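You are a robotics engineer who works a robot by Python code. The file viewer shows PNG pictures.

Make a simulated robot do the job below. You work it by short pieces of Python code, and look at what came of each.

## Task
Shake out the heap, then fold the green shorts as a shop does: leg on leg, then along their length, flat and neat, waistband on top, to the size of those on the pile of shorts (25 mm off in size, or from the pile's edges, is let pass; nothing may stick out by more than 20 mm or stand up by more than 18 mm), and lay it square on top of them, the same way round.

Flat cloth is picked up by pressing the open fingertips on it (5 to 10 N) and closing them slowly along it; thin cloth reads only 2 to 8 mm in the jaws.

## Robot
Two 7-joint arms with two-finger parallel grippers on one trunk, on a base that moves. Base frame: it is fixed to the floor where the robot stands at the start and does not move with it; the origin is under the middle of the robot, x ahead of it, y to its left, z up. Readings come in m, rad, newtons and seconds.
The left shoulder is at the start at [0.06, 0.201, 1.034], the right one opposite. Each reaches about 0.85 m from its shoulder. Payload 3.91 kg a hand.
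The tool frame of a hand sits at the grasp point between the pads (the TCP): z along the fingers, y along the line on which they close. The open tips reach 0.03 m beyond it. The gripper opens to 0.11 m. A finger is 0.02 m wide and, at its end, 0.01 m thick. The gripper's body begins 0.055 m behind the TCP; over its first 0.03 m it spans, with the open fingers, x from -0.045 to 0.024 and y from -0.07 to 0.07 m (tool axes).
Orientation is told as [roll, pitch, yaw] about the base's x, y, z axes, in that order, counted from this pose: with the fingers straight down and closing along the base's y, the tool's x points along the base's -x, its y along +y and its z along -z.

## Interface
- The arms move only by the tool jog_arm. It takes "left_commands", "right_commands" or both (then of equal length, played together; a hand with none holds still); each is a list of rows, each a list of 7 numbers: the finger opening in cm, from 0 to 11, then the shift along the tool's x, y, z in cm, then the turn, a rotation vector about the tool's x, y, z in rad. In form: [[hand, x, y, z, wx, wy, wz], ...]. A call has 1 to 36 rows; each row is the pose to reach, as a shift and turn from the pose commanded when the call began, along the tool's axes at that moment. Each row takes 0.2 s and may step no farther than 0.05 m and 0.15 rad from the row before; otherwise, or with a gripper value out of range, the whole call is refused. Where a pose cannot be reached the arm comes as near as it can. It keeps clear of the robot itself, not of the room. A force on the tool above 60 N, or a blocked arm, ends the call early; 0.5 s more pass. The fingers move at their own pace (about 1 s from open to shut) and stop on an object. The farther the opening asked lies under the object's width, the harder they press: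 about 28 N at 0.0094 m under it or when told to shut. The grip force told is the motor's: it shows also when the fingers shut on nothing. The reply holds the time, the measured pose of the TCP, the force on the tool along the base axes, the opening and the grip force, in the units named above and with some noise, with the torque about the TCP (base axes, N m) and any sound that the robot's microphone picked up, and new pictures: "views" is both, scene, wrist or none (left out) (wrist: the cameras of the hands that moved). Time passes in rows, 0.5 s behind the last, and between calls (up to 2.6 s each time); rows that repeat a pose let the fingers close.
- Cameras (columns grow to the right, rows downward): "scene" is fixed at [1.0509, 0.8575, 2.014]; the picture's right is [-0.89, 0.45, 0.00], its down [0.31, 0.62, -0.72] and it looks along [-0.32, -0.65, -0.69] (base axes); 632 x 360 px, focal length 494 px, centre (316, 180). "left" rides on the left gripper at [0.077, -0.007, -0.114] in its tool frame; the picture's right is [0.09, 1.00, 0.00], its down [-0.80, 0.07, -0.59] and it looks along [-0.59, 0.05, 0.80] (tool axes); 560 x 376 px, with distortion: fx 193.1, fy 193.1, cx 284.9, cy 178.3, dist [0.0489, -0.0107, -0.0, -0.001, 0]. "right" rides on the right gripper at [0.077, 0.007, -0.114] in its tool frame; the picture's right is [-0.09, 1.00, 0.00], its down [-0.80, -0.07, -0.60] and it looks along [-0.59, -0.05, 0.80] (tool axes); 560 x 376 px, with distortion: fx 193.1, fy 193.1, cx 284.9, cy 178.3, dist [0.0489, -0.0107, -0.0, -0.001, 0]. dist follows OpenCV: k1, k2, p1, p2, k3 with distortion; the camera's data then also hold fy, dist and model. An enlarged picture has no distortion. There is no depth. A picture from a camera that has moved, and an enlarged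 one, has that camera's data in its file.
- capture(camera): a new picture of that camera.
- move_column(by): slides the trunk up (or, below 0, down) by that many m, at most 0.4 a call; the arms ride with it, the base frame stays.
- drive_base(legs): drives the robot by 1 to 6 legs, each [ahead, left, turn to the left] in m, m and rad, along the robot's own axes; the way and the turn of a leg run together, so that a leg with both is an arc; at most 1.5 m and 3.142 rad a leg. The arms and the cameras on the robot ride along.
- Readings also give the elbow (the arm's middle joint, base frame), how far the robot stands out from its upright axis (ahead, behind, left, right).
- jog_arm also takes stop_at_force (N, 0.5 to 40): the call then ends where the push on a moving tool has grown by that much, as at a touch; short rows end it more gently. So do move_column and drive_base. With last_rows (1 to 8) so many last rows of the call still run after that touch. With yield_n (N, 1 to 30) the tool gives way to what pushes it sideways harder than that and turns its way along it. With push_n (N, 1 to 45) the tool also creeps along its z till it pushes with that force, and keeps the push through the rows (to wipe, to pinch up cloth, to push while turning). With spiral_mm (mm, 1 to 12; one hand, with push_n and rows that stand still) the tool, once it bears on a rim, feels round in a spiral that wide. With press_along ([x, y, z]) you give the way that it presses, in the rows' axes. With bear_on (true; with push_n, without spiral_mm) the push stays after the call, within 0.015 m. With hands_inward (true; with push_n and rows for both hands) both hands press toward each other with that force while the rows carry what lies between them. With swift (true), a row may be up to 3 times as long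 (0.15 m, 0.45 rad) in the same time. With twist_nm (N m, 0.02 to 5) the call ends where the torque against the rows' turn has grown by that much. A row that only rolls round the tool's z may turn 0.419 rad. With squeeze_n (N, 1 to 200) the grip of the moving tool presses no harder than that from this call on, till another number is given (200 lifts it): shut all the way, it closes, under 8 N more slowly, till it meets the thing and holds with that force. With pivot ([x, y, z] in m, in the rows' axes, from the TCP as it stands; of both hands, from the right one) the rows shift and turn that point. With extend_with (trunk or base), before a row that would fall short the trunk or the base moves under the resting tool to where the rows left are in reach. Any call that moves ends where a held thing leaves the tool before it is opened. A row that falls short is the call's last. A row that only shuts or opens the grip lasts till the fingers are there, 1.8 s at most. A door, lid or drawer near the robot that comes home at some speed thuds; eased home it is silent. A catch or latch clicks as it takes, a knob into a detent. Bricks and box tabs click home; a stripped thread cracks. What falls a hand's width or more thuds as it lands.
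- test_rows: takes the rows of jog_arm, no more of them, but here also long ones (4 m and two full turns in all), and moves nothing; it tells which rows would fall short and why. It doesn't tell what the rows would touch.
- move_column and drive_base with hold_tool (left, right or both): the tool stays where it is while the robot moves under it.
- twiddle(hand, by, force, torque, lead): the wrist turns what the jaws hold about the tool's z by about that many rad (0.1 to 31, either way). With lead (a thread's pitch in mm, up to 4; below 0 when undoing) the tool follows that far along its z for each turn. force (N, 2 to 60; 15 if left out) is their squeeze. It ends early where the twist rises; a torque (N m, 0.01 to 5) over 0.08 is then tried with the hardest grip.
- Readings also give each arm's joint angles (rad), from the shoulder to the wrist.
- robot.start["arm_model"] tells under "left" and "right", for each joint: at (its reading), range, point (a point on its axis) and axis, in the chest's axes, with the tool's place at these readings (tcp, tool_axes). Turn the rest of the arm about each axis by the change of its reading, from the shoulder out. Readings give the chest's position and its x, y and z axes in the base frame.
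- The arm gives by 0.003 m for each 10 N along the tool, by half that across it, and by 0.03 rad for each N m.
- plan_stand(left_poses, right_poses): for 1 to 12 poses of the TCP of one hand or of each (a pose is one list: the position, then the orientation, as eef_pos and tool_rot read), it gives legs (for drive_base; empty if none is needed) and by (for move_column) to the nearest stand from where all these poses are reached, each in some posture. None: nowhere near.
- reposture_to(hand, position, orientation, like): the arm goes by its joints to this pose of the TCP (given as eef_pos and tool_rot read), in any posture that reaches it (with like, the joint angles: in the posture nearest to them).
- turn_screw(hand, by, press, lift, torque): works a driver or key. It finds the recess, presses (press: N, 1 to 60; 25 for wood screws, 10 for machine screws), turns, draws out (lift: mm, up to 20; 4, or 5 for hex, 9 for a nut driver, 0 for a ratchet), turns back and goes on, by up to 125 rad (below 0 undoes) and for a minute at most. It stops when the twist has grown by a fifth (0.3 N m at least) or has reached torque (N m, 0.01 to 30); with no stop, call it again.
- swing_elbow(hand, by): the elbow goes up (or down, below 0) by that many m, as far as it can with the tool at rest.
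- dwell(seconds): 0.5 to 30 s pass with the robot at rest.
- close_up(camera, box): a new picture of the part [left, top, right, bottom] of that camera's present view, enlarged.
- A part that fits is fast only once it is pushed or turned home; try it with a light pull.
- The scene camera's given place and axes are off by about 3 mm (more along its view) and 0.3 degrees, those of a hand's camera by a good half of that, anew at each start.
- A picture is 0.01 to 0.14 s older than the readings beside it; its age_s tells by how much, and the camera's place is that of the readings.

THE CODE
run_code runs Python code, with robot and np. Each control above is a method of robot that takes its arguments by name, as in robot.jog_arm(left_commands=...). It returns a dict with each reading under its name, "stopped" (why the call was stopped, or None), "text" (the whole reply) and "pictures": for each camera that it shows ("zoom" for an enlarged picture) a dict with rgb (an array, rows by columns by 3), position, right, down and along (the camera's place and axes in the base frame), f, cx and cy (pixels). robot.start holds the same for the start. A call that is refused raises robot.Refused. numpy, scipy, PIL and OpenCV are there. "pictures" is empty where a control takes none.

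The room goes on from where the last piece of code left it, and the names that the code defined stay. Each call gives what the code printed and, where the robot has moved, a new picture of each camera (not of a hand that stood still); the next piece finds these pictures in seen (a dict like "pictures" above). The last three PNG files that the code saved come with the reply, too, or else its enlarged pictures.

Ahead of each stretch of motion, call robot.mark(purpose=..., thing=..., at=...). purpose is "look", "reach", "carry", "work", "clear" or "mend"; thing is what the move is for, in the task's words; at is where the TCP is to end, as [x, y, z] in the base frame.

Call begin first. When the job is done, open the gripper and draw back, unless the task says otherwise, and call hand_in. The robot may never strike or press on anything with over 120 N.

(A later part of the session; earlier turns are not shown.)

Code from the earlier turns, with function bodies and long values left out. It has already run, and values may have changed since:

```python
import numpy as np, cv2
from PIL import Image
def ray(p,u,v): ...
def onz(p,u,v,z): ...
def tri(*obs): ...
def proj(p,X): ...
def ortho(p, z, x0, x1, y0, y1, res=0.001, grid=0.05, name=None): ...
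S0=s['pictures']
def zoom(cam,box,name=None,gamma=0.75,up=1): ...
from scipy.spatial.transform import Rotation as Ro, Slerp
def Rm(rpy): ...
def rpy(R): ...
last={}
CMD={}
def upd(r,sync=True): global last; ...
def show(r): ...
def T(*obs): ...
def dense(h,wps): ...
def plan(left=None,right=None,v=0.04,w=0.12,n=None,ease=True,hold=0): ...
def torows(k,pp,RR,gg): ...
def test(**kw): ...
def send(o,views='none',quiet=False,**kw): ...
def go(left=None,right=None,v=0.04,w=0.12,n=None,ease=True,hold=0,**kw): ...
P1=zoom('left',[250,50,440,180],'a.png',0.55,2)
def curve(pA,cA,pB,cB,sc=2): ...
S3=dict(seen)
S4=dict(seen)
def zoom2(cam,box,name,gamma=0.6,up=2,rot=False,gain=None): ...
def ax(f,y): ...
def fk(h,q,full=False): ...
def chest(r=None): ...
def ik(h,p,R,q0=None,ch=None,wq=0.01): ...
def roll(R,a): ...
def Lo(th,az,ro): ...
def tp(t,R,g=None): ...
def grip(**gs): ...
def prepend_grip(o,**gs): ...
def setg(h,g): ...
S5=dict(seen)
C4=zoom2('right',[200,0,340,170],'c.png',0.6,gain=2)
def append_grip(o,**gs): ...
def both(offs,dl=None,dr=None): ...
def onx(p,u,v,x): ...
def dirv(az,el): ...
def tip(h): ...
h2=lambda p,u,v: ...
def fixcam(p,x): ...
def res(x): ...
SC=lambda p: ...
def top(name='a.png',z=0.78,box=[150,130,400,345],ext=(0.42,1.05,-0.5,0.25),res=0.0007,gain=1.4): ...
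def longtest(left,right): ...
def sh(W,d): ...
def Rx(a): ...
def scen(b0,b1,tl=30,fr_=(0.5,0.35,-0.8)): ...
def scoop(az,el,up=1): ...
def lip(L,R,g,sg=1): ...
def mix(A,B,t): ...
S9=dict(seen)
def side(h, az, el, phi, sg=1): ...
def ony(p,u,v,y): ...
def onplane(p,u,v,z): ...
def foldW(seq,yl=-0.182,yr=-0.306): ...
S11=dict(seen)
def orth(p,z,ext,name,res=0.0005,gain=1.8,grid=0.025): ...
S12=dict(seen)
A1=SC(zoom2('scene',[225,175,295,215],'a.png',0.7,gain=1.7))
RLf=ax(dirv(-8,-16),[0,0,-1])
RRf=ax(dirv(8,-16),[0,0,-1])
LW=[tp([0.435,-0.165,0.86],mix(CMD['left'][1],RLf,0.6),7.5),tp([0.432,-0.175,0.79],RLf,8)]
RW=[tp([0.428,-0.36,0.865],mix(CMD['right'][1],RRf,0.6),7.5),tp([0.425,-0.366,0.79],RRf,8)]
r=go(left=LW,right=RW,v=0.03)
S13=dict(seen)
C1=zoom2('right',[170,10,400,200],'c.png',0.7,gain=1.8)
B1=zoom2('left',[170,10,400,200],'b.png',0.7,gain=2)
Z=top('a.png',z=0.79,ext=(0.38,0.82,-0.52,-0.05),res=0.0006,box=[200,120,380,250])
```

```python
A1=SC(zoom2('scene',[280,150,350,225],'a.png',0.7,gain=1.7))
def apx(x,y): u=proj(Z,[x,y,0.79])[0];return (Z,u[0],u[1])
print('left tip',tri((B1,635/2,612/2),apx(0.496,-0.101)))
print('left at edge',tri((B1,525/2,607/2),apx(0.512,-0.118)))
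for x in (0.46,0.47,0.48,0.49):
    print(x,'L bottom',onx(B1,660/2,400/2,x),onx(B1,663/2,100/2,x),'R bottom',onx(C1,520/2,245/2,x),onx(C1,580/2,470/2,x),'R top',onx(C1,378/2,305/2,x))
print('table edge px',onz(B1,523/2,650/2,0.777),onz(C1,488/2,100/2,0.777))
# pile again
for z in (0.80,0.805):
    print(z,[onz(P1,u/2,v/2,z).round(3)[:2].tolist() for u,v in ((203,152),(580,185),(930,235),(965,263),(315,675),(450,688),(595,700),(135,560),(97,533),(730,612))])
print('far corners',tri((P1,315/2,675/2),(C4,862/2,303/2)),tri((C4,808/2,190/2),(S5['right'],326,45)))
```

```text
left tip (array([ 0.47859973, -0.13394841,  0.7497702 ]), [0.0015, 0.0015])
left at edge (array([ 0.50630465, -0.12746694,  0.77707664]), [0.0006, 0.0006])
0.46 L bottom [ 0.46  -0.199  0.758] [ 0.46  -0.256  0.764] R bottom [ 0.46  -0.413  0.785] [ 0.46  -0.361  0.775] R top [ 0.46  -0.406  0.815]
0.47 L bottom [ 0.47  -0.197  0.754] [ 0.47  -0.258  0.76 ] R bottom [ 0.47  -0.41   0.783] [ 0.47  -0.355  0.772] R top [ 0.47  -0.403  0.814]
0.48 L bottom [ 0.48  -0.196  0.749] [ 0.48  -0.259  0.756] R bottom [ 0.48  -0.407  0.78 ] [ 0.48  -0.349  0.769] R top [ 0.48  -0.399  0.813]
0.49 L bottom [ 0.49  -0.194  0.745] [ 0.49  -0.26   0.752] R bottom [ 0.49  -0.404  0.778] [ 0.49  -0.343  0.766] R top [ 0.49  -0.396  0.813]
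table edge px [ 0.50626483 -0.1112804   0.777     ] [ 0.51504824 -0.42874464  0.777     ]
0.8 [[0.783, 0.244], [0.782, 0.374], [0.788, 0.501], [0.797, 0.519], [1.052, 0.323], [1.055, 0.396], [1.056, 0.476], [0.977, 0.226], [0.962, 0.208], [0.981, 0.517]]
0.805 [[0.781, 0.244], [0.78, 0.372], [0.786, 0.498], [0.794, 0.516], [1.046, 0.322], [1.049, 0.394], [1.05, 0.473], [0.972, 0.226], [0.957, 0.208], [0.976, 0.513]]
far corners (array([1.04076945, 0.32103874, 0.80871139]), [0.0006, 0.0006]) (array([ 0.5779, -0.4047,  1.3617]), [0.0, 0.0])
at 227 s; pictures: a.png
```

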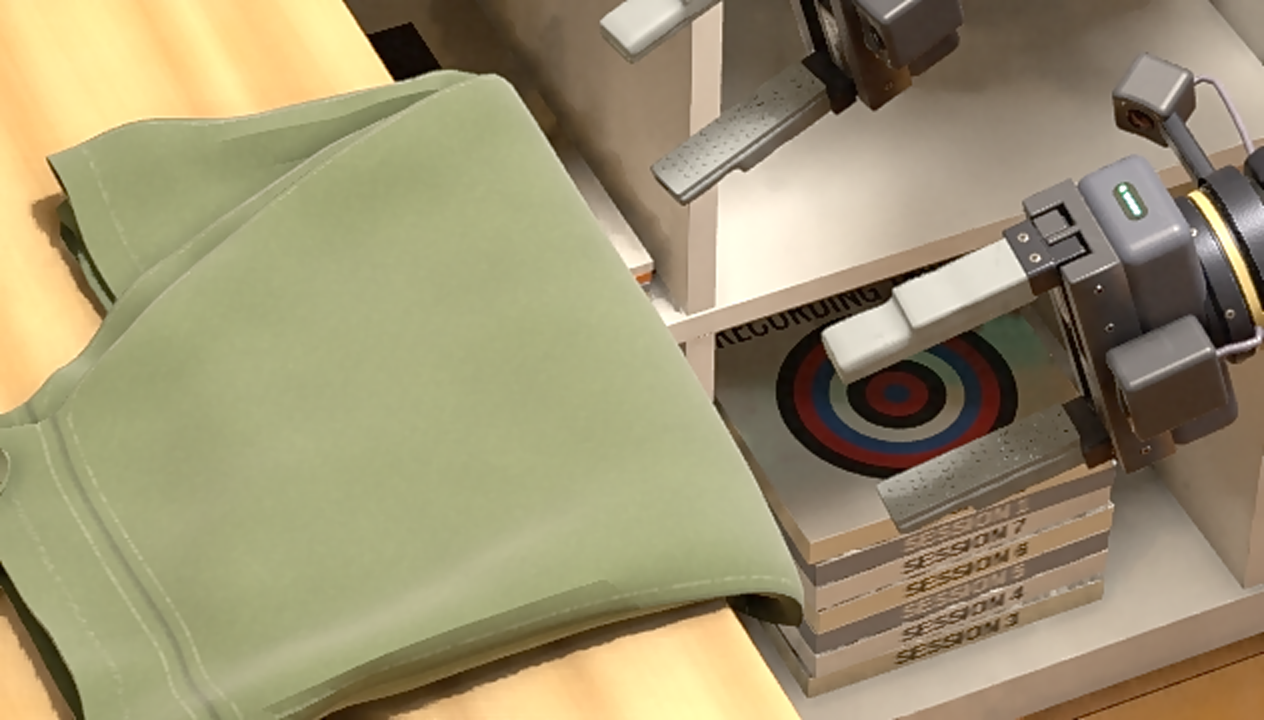

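```python
RLf=ax(dirv(-5,-14),[0,0,-1]);RRf=ax(dirv(5,-14),[0,0,-1])
gl=np.array([0.502,-0.178,0.774]);gr=np.array([0.496,-0.360,0.786])
r=go(left=[tp([0.455,-0.176,0.774],RLf,8),tp(gl,RLf,8)],right=[tp([0.45,-0.363,0.786],RRf,8),tp(gr,RRf,8)],v=0.022,quiet=True)
o=plan(left=[tp([0.503,-0.178,0.800],RLf,0)],right=[tp([0.497,-0.360,0.800],RRf,0)],n=3,ease=False,hold=3)
for h in o:
    for row in o[h][0]: row[0]=0.
r=send(o)
C1=zoom2('right',[170,10,400,200],'c.png',0.7,gain=1.8)
B1=zoom2('left',[170,10,400,200],'b.png',0.7,gain=2)
Z=top('a.png',z=0.795,ext=(0.38,0.82,-0.52,-0.05),res=0.0006,box=[200,120,380,250])
```

```text
["left joints allow a turn about the tool's z of: [3.665, -2.793]", "right joints allow a turn about the tool's z of: [3.142, -4.887]"]
t 230.0 stopped None base [-0.1042, -0.0531, -0.0] chest [-0.1009, -0.0536, 1.0497]
left [ 0.4737 -0.1756  0.8076] [-1.323 -0.004  1.489] F [0.0, 0.3, 3.5] w 0.0115 28.0 elb [0.242, -0.011, 1.133]
right [ 0.4676 -0.3618  0.8073] [-1.325  0.     1.662] F [-0.3, -1.8, 0.9] w 0.0085 27.8 elb [0.091, -0.563, 1.037]
["left joints allow a turn about the tool's z of: [3.665, -2.967]", "right joints allow a turn about the tool's z of: [3.142, -4.887]"]
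at 230 s; pictures: scene, right, left, c.png, b.png, a.png
```

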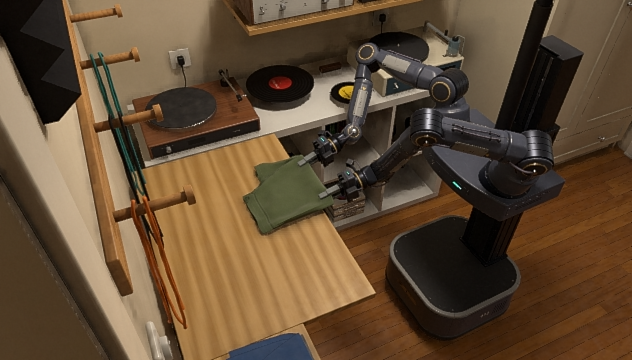

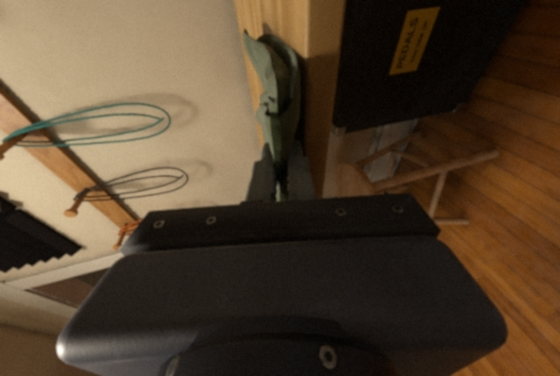

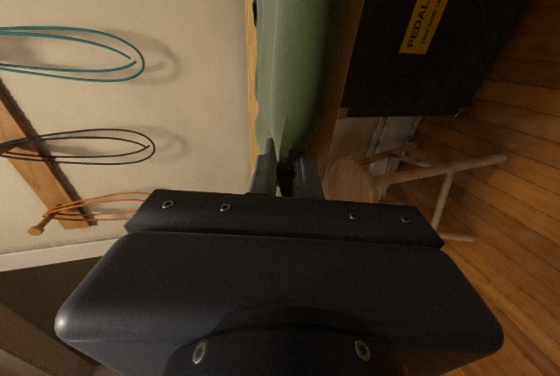

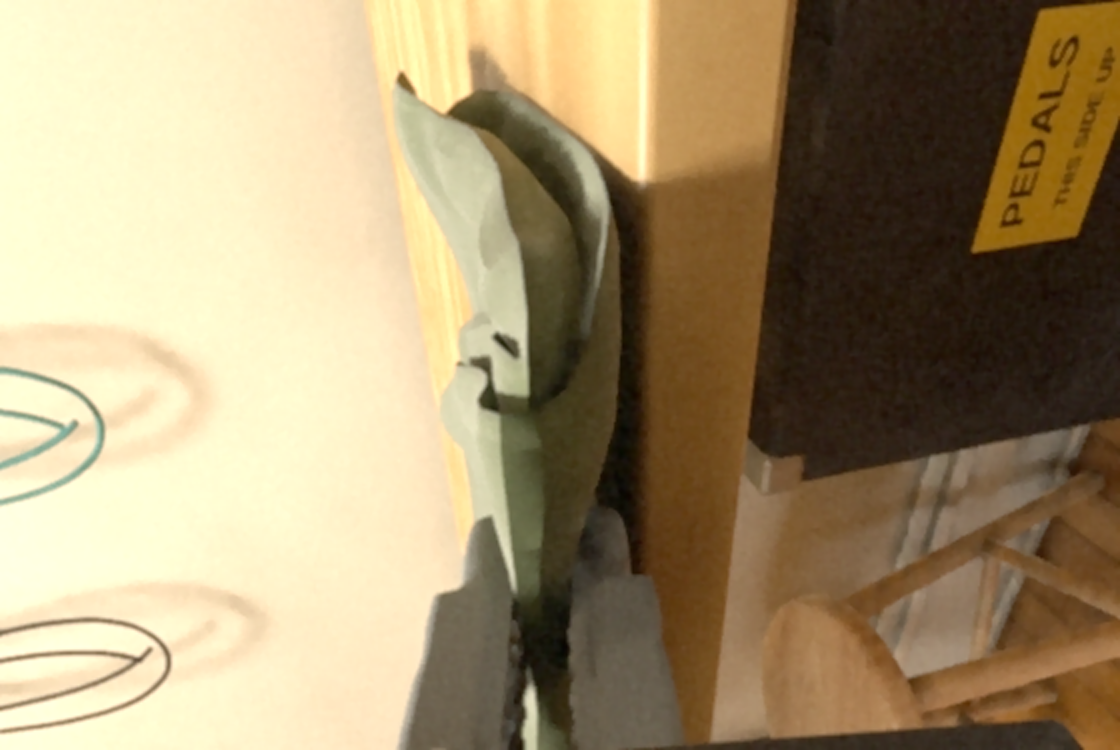

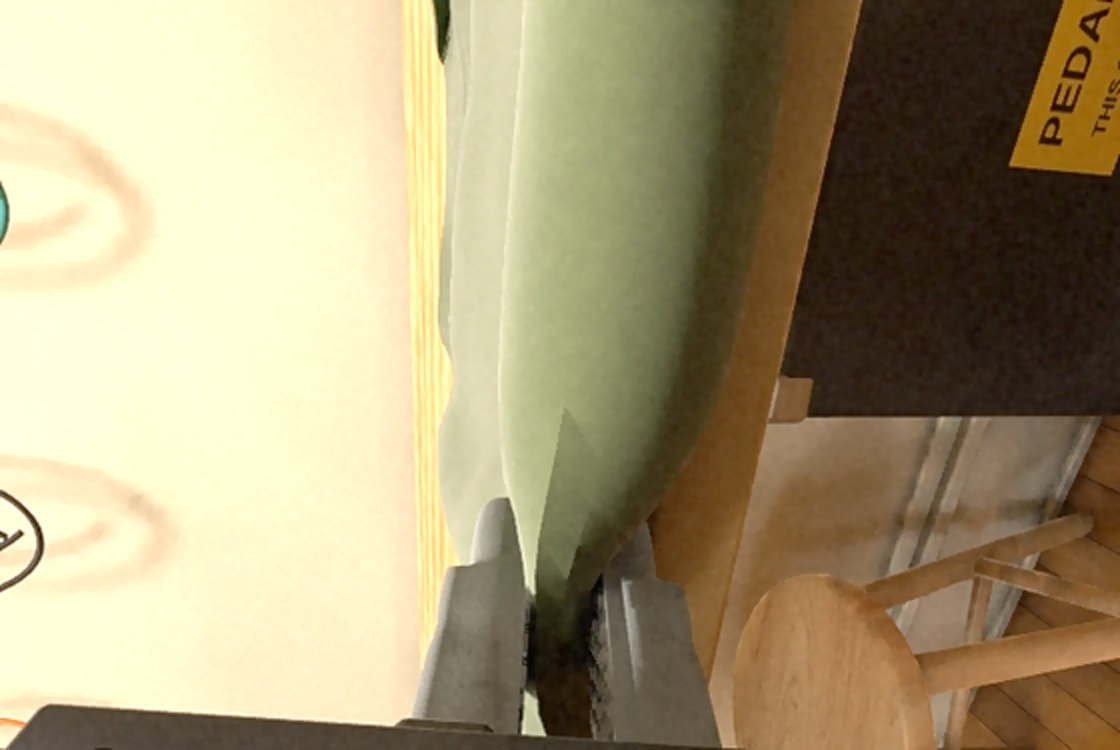

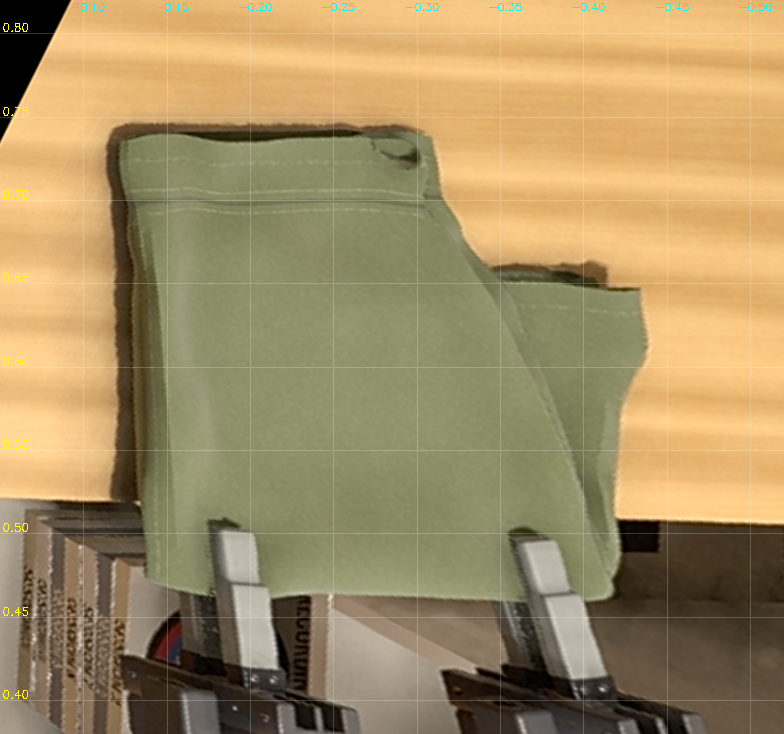

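```python
def hold2(seq):
    L=[];R=[]
    for (x,yc,z),el,dx in seq:
        L.append(tp([x+dx,yc+0.091,z],ax(dirv(-5,el),[0,0,-1]),0))
        R.append(tp([x-dx,yc-0.091,z],ax(dirv(5,el),[0,0,-1]),0))
    return L,R
robot.mark(purpose='carry',thing='folded green shorts onto the pile',at=[0.78,0.28,0.835])
L,R=hold2([((0.53,-0.269,0.88),-8,0.003),((0.585,-0.269,0.97),0,0.003),((0.60,-0.25,1.04),6,0.003),((0.60,-0.15,1.065),8,0.004)])
test(left=L,right=R,v=0.03)
r=go(left=L,right=R,v=0.03)
print(r['left_joint angles'],r['right_joint angles'])
A1=SC(zoom2('scene',[220,100,400,240],'b.png',0.7,gain=1.7))
```

```text
14 rows: right hand would fall short: row 14 (row 14: joint 5 at its end (1 is at the shoulder); short by 0.009 m and 0.0 rad; another posture of the arm reaches the last pose; with extend_with the robot looks for a place from which the rows are in reach)
t 233.4 stopped None base [-0.1042, -0.0531, -0.0] chest [-0.1004, -0.0528, 1.0505]
left [ 0.5736 -0.0577  1.0609] [-1.705  0.002  1.482] F [-0.3, -4.7, 2.8] w 0.0106 28.2 elb [0.214, 0.104, 1.265]
right [ 0.5665 -0.249   1.0609] [-1.714 -0.002  1.665] F [-0.1, 2.4, 0.3] w 0.0084 27.4 elb [0.177, -0.491, 1.148]
['right hand out of reach, approached as far as the arm can: row 14 (row 14: joint 5 at its end (1 is at the shoulder); short by 0.009 m and 0.0 rad)', "left joints allow a turn about the tool's z of: [6.109, -3.491]", "right joints allow a turn about the tool's z of: [2.443, -4.014]"]
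[-0.426, 0.988, -0.044, 1.6, 0.302, -1.127, 1.1] [0.712, 1.035, 0.967, 1.796, 2.861, 0.93, 0.607]
at 234 s; pictures: scene, right, left, b.png
```

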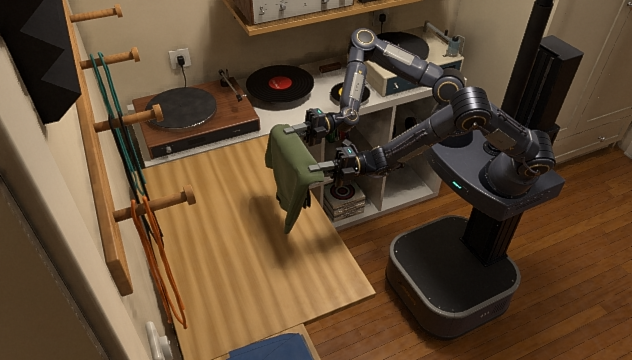

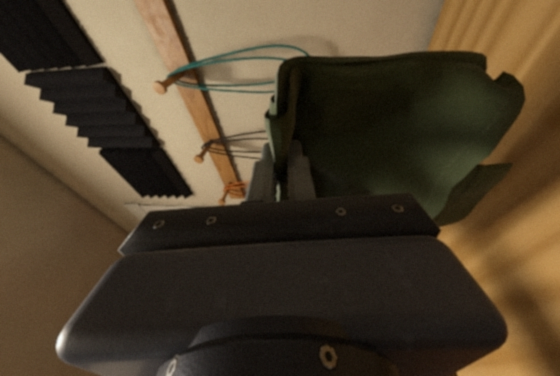

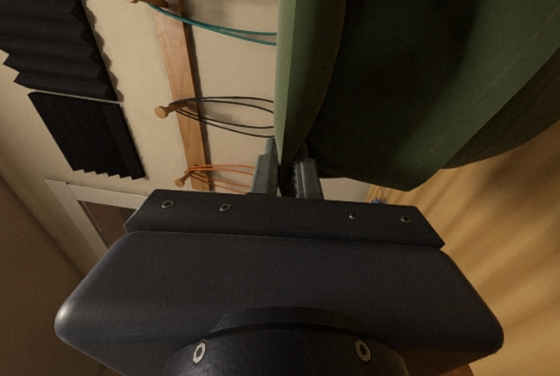

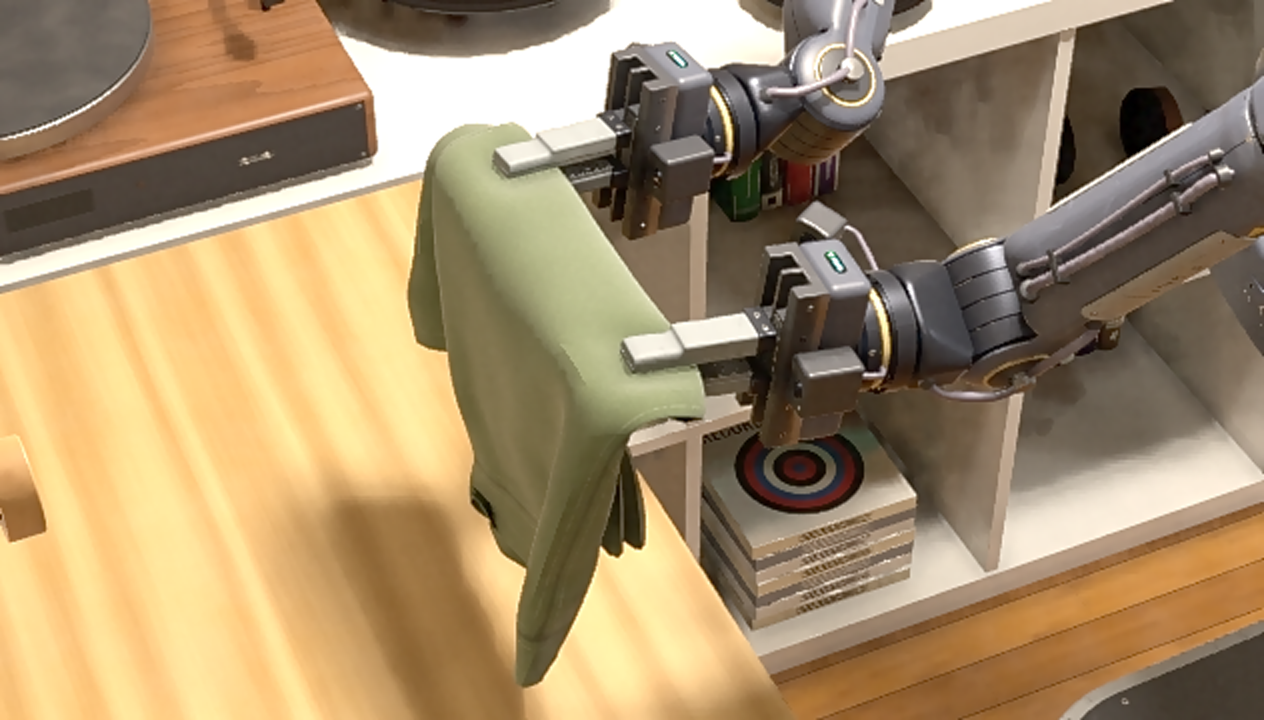

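```python
S14=dict(seen)
print('band right end',tri((A1,478/2,490/2),(S14['right'],503,165)))
print('leg corner',tri((A1,440/2,348/2),(S14['right'],522,85)))
print('inner hem',tri((A1,640/2,547/2),(S14['left'],408,190)))
print('table far edge',onz(P1,80/2,650/2,0.774),onz(P1,310/2,675/2,0.774), onz(S9['right'],470,58,0.777),onz(S9['right'],10,92,0.777))
im=np.hstack([cv2.resize(S13['left']['rgb'][170:260,20:200],None,fx=4,fy=4),cv2.resize(S4['scene']['rgb'][270:360,120:220],None,fx=4,fy=4)])
Image.fromarray(im).save('a.png')
import pickle
d=np.array([0.22,0.50])-np.array(last['chest position'][:2])
upd(last)
seq=[((0.92,0.40,1.065),8,0.004),((1.015,0.371,1.05),18,0.004),((0.945,0.371,0.95),10,0.004),((0.87,0.371,0.875),-4,0.004),((0.811,0.371,0.83),-16,0.004)]
L,R=hold2(seq);L=sh(L,d);R=sh(R,d)
print(longtest(L,R))
for h,W in (('left',L),('right',R)):
    q=None
    for w_ in W:
        q,e,pts=ik(h,w_[0],w_[1],q);print('  ',h,q.round(2),round(e,3),(pts[3]+[d[0],d[1],0]).round(2),(pts[5]+[d[0],d[1],0]).round(2))
```

```text
band right end (array([ 0.64246331, -0.19397177,  0.86134901]), [0.0014, 0.0014])
leg corner (array([ 0.6273779 , -0.27800025,  0.90542981]), [0.0045, 0.0045])
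inner hem (array([ 0.61111153, -0.03335525,  0.95027089]), [0.0024, 0.0024])
table far edge [1.07619688 0.19573425 0.774     ] [1.08330001 0.32553541 0.774     ] [ 1.04525132 -0.61424465  0.777     ] [1.07624524 0.18889378 0.777     ]
every row is in reach
   left [-0.43  1.   -0.04  1.59  0.3  -1.13  1.1 ] 0.0 [0.54 0.65 1.26] [0.69 0.51 1.03]
   left [-0.38  1.34 -0.08  1.02  0.21 -1.06  1.14] 0.0 [0.58 0.61 1.16] [0.8  0.48 0.98]
   left [-0.39  1.36 -0.06  1.33  0.25 -1.25  1.17] 0.0 [0.58 0.61 1.16] [0.72 0.48 0.91]
   left [-0.4   1.33 -0.01  1.6   0.36 -1.28  1.16] 0.0 [0.58 0.61 1.17] [0.64 0.48 0.89]
   left [-0.42  1.3   0.04  1.77  0.47 -1.24  1.13] 0.0 [0.58 0.61 1.18] [0.59 0.48 0.89]
   right [0.74 1.09 1.02 1.79 2.83 0.92 0.55] 0.001 [0.5  0.06 1.13] [0.69 0.29 1.03]
   right [0.62 1.31 0.97 1.31 2.43 0.8  0.84] 0.0 [0.54 0.09 1.07] [0.79 0.26 0.98]
   right [0.77 1.34 0.88 1.59 2.48 0.93 0.74] 0.0 [0.52 0.06 1.04] [0.71 0.26 0.91]
   right [0.86 1.28 0.77 1.86 2.66 0.99 0.63] 0.0 [0.49 0.04 1.06] [0.63 0.26 0.89]
   right [0.87 1.2  0.67 2.03 2.83 1.01 0.59] 0.0 [0.48 0.03 1.08] [0.58 0.26 0.89]
at 236 s; pictures: scene, a.png
```

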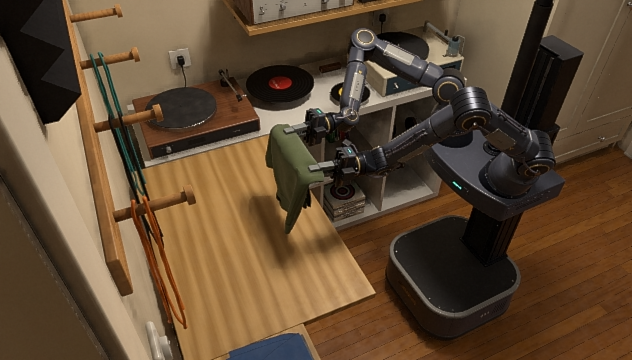

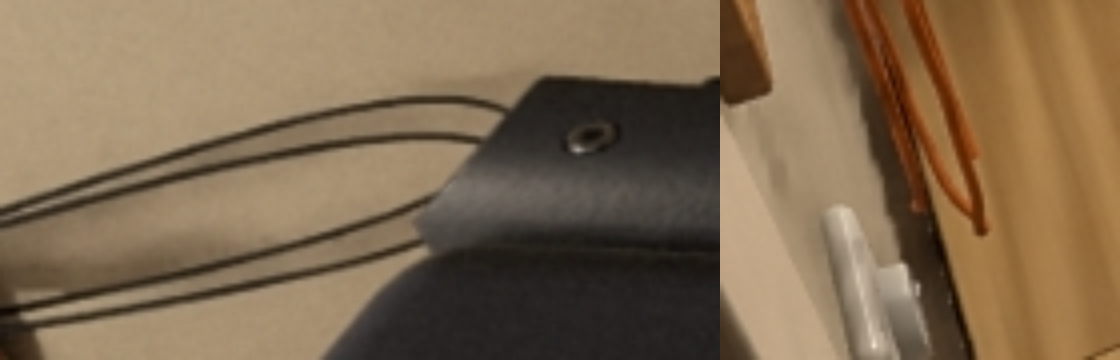

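```python
ims=[]
for p,(u,v) in ((S3['right'],(480,200)),(S12['right'],(170,180)),(S11['right'],(460,200))):
    ims.append(cv2.resize(p['rgb'][v-35:v+35,u-45:u+45],None,fx=5,fy=5,interpolation=cv2.INTER_CUBIC))
Image.fromarray(np.hstack(ims)).save('a.png')
print('dimmer',tri((S3['right'],482,199),(S12['right'],179,175),(S11['right'],450,192)),tri((S3['right'],482,199),(SC(S0['scene']),163,345)))
print('cord bottom',tri((S3['right'],458,182),(S12['right'],183,173),(SC(S0['scene']),186,328)))
```

```text
dimmer (array([1.06501401, 0.33206898, 1.15385018]), [0.0254, 0.0395, 0.045]) (array([1.09658991, 0.33943331, 1.16565395]), [0.0005, 0.0005])
cord bottom (array([1.06151714, 0.286094  , 1.11074419]), [0.0144, 0.0109, 0.0122])
at 236 s; pictures: a.png
```

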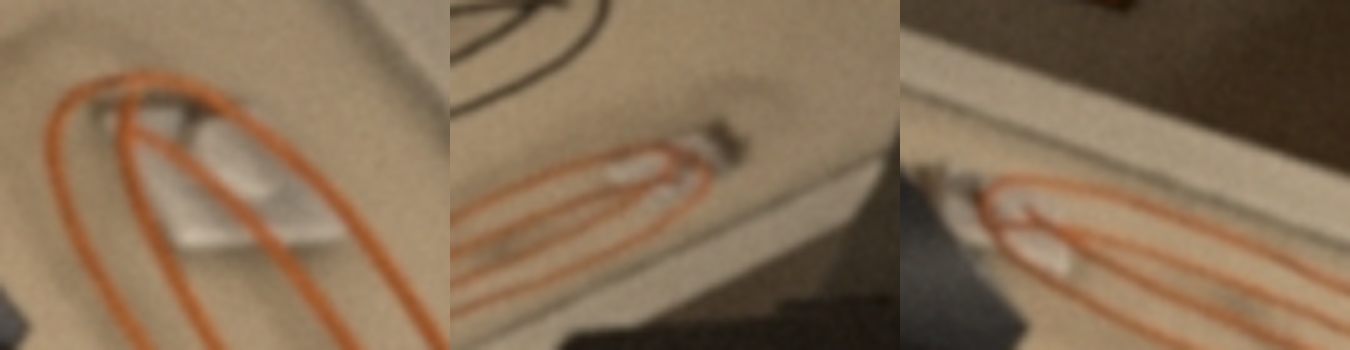

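```python
r=robot.drive_base(legs=[[0.305,0.565,0]]);upd(r);show(r)
print(tip('left'),tip('right'))
S15=dict(seen)
```

```text
t 239.2 stopped None base [0.1991, 0.5232, 0.003] chest [0.2036, 0.5194, 1.0505]
left [0.8776 0.5173 1.061 ] [-1.705  0.002  1.487] F [-0.8, -4.6, 2.8] w 0.0106 27.5 elb [0.517, 0.678, 1.265]
right [0.8708 0.3262 1.0608] [-1.714 -0.002  1.669] F [0.0, 1.8, 0.0] w 0.0084 28.3 elb [0.483, 0.083, 1.148]
[0.9072266  0.51481963 1.06501403] [0.90035069 0.32910275 1.06508143]
at 240 s; pictures: scene, right, left
```

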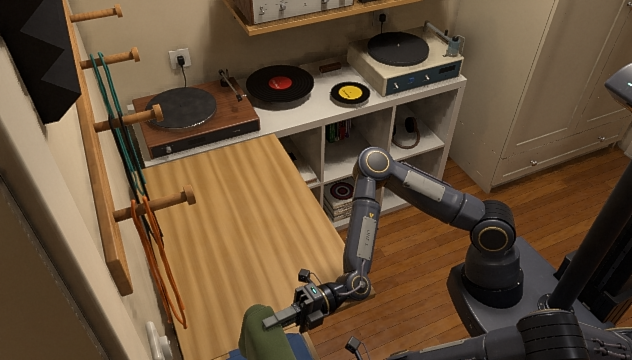

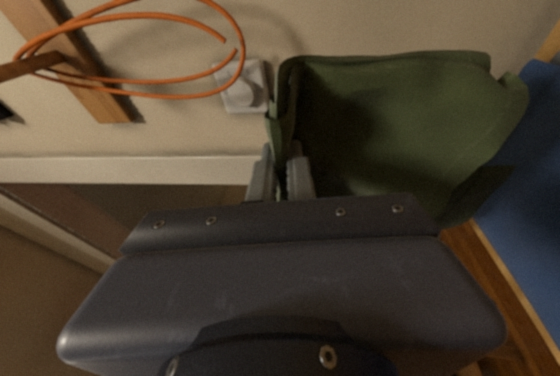

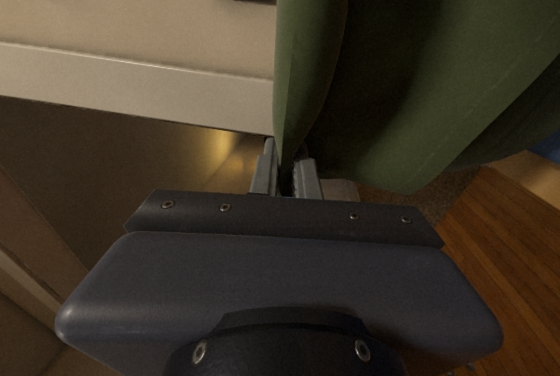

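```python
print('dimmer',tri((S15['right'],243,95),(S3['right'],482,199),(SC(S0['scene']),163,345)))
a=orth(S15['right'],0.805,(0.75,1.12,0.18,0.6),'a.png',res=0.0006,gain=2.5)
b=orth(S15['left'],0.805,(0.75,1.12,0.18,0.6),'b.png',res=0.0006,gain=2.5)
def hold3(seq,hw=0.0915,azr=9):
    L=[];R=[]
    for (x,yc,z),el,dx in seq:
        L.append(tp([x+dx,yc+hw,z],ax(dirv(-6,el),[0,0,-1]),0))
        R.append(tp([x-dx,yc-hw,z],ax(dirv(azr,el),[0,0,-1]),0))
    return L,R
seq=[((0.97,0.385,1.052),12,0.004),((1.032,0.371,1.028),15,0.0045),((1.003,0.371,0.997),13,0.0045),((0.95,0.371,0.945),8,0.0045),((0.87,0.371,0.872),-5,0.0045),((0.812,0.371,0.834),-17,0.0045)]
L,R=hold3(seq,azr=6)
test(left=L,right=R,v=0.025)
```

```text
dimmer (array([1.06658334, 0.13744984, 1.20520226]), [0.2778, 0.1264, 0.1955])
19 rows: every row is in reach
at 241 s; pictures: scene, a.png, b.png
```

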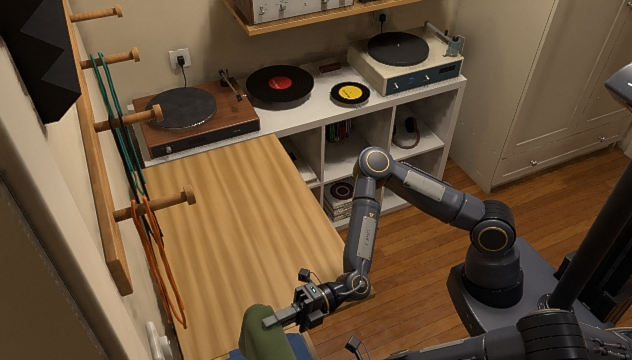

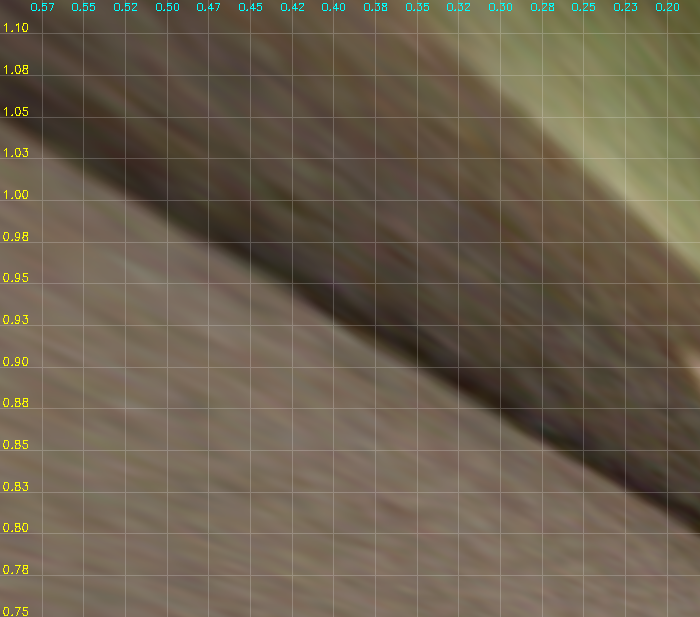

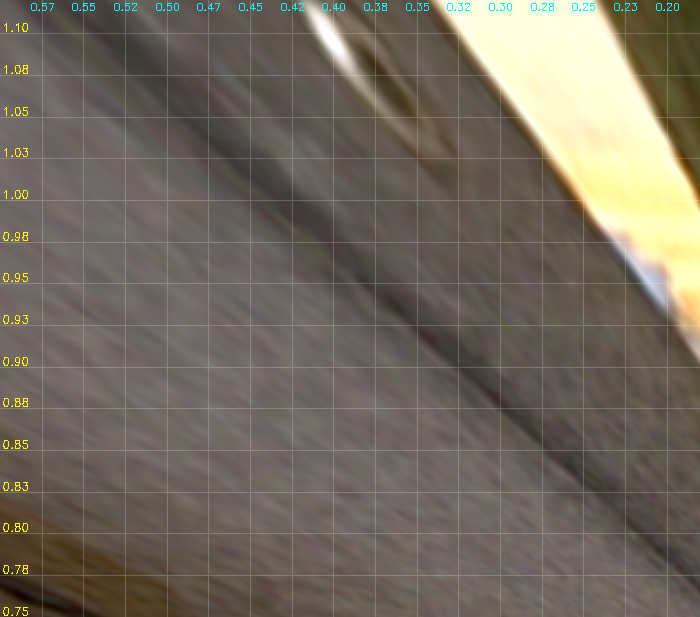

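```python
import inspect
print(CMD)
from PIL import Image
for c in ('scene','left','right'):
    r=robot.capture(camera=c)
    Image.fromarray(r['pictures'][c]['rgb']).resize((r['pictures'][c]['rgb'].shape[1]*2,r['pictures'][c]['rgb'].shape[0]*2),Image.LANCZOS).save(f'c_{c}.png')
print(r['text'])
```

```text
{'left': (array([0.8776, 0.5173, 1.061 ]), array([[-0.08369813,  0.13316581,  0.98755329],
       [-0.99648915, -0.01317399, -0.08267903],
       [ 0.002     , -0.99100621,  0.13380092]]), 0.0), 'right': (array([0.8708, 0.3262, 1.0608]), array([[ 0.09804571,  0.14183302,  0.98502306],
       [-0.9951799 ,  0.01596258,  0.09675824],
       [-0.002     , -0.98976189,  0.14271444]]), 0.0)}
taken
at 241 s; pictures: c_scene.png, c_left.png, c_right.png
```

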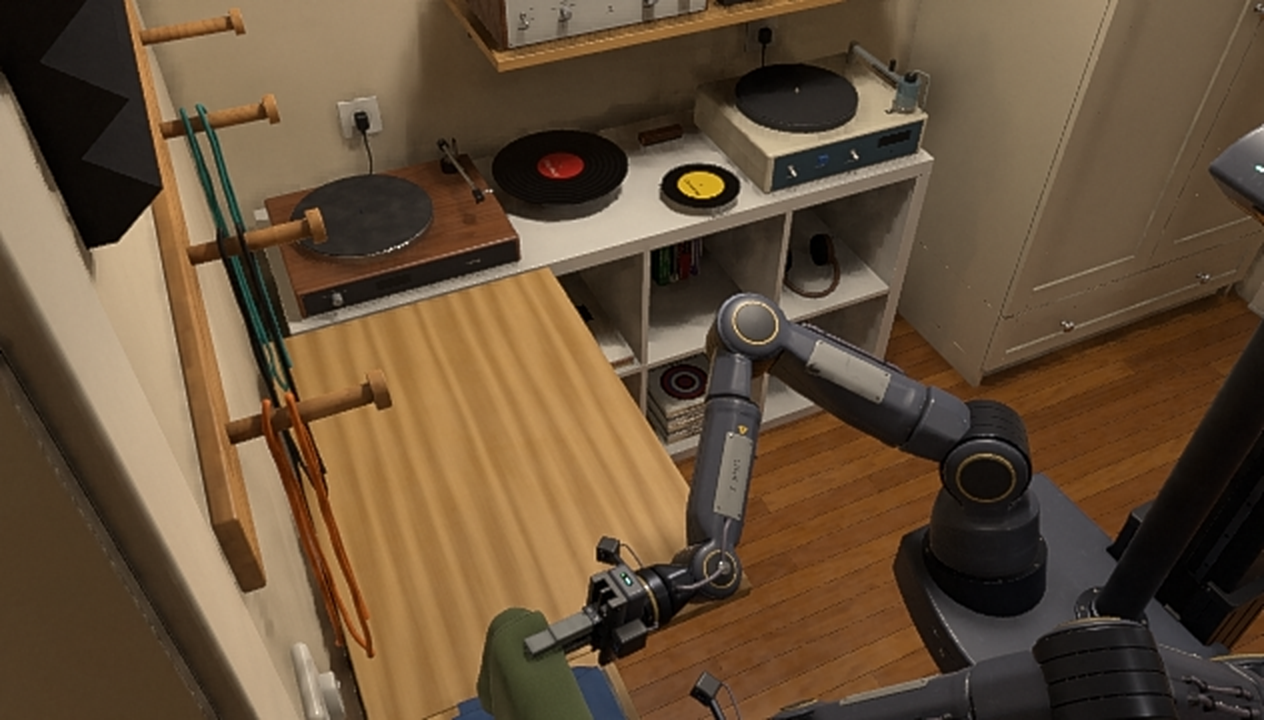

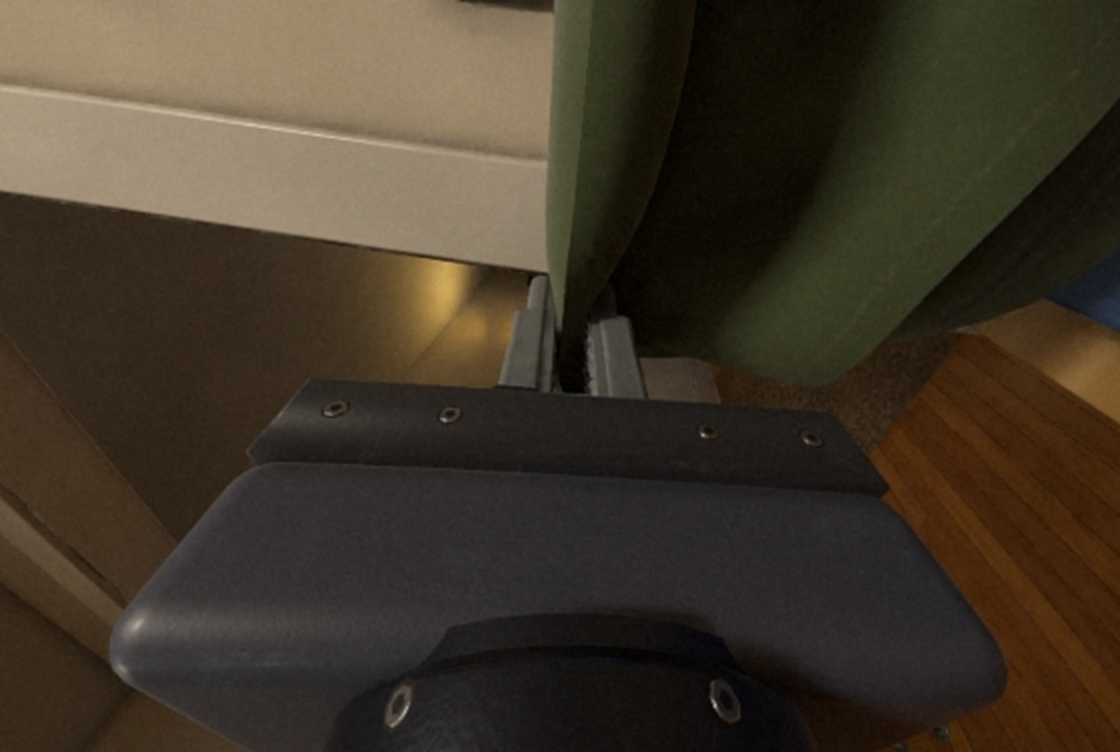

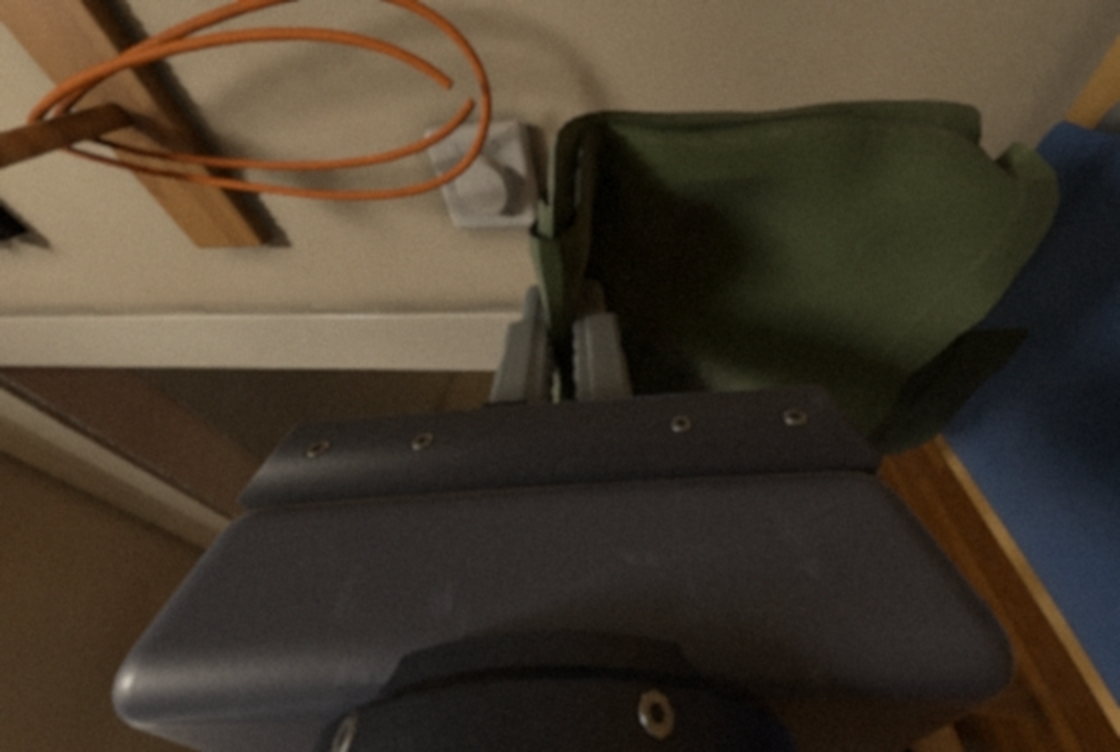

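```python
robot.mark(purpose="carry", thing="green shorts onto the pile of shorts", at=[0.785,0.371,0.84])
seq=[((0.97,0.385,1.052),12,0.004),((1.022,0.371,1.028),15,0.0045)]
L,R=hold3(seq,azr=6)
test(left=L,right=R,v=0.025)
r=go(left=L,right=R,v=0.025)
for h in ('left','right'):
    print(h,np.round(CMD[h][0],4),r[h+'_eef_pos'],np.round(Ro.from_matrix(CMD[h][1].T@Rm(r[h+'_tool_rot'])).as_rotvec(),3))
```

```text
7 rows: every row is in reach
t 244.0 stopped None base [0.199, 0.5231, 0.003] chest [0.2044, 0.5194, 1.0505]
left [0.9975 0.4661 1.0214] [-1.829  0.     1.468] F [-0.9, -0.5, 2.8] w 0.0106 28.1 elb [0.573, 0.627, 1.137]
right [0.989  0.2775 1.02  ] [-1.833  0.     1.677] F [-0.4, -2.5, 0.0] w 0.0083 28.0 elb [0.528, 0.111, 1.059]
["left joints allow a turn about the tool's z of: [4.887, -2.967]", "right joints allow a turn about the tool's z of: [3.665, -4.712]"]
left [0.9977 0.4655 1.0202] [0.9975, 0.4661, 1.0214] [-0.004 -0.002  0.   ]
right [0.9887 0.2765 1.0202] [0.989, 0.2775, 1.02] [ 0.    -0.001  0.   ]
at 244 s; pictures: scene, right, left
```

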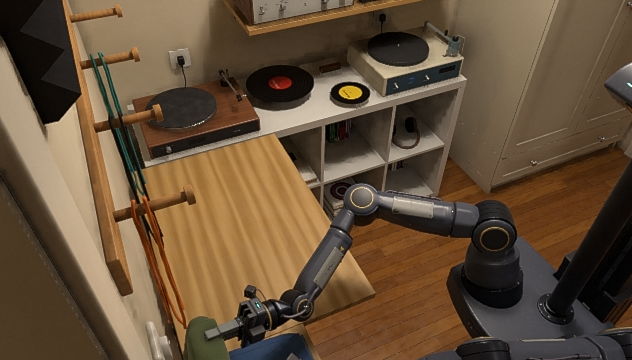

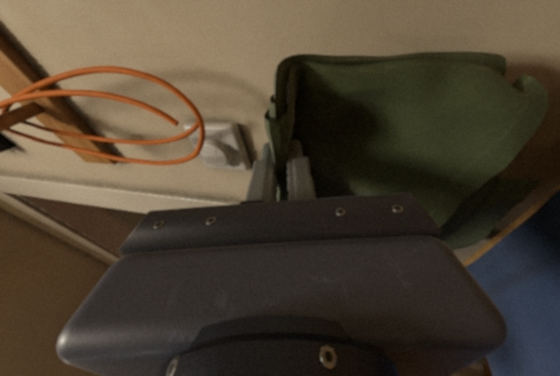

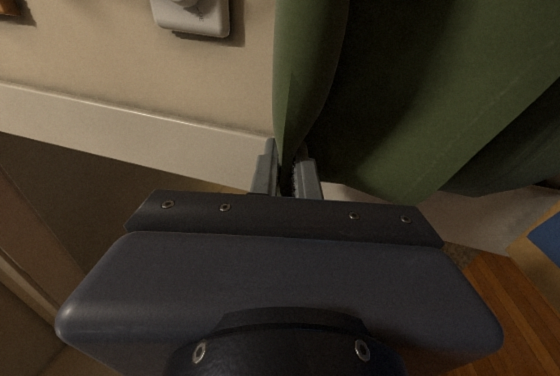

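```python
S16=dict(seen)
zr=zoom2('right',[380,20,560,260],'zr.png',gamma=0.6,up=2)
zl=zoom2('left',[360,60,560,320],'zl.png',gamma=0.6,up=2)
zs=zoom2('scene',[150,290,330,360],'zs.png',gamma=0.7,up=2)
print(zr['rgb'].shape,zl['rgb'].shape)
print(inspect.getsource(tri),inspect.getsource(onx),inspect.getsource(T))
```

```text
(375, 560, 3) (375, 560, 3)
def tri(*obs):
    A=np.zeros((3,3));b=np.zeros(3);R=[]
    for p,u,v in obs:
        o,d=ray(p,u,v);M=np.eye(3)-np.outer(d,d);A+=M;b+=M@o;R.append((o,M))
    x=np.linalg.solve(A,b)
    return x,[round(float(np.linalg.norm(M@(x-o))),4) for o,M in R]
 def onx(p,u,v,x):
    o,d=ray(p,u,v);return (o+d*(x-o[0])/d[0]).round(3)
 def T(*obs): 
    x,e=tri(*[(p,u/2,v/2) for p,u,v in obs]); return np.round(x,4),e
at 245 s; pictures: zr.png, zl.png, zs.png
```

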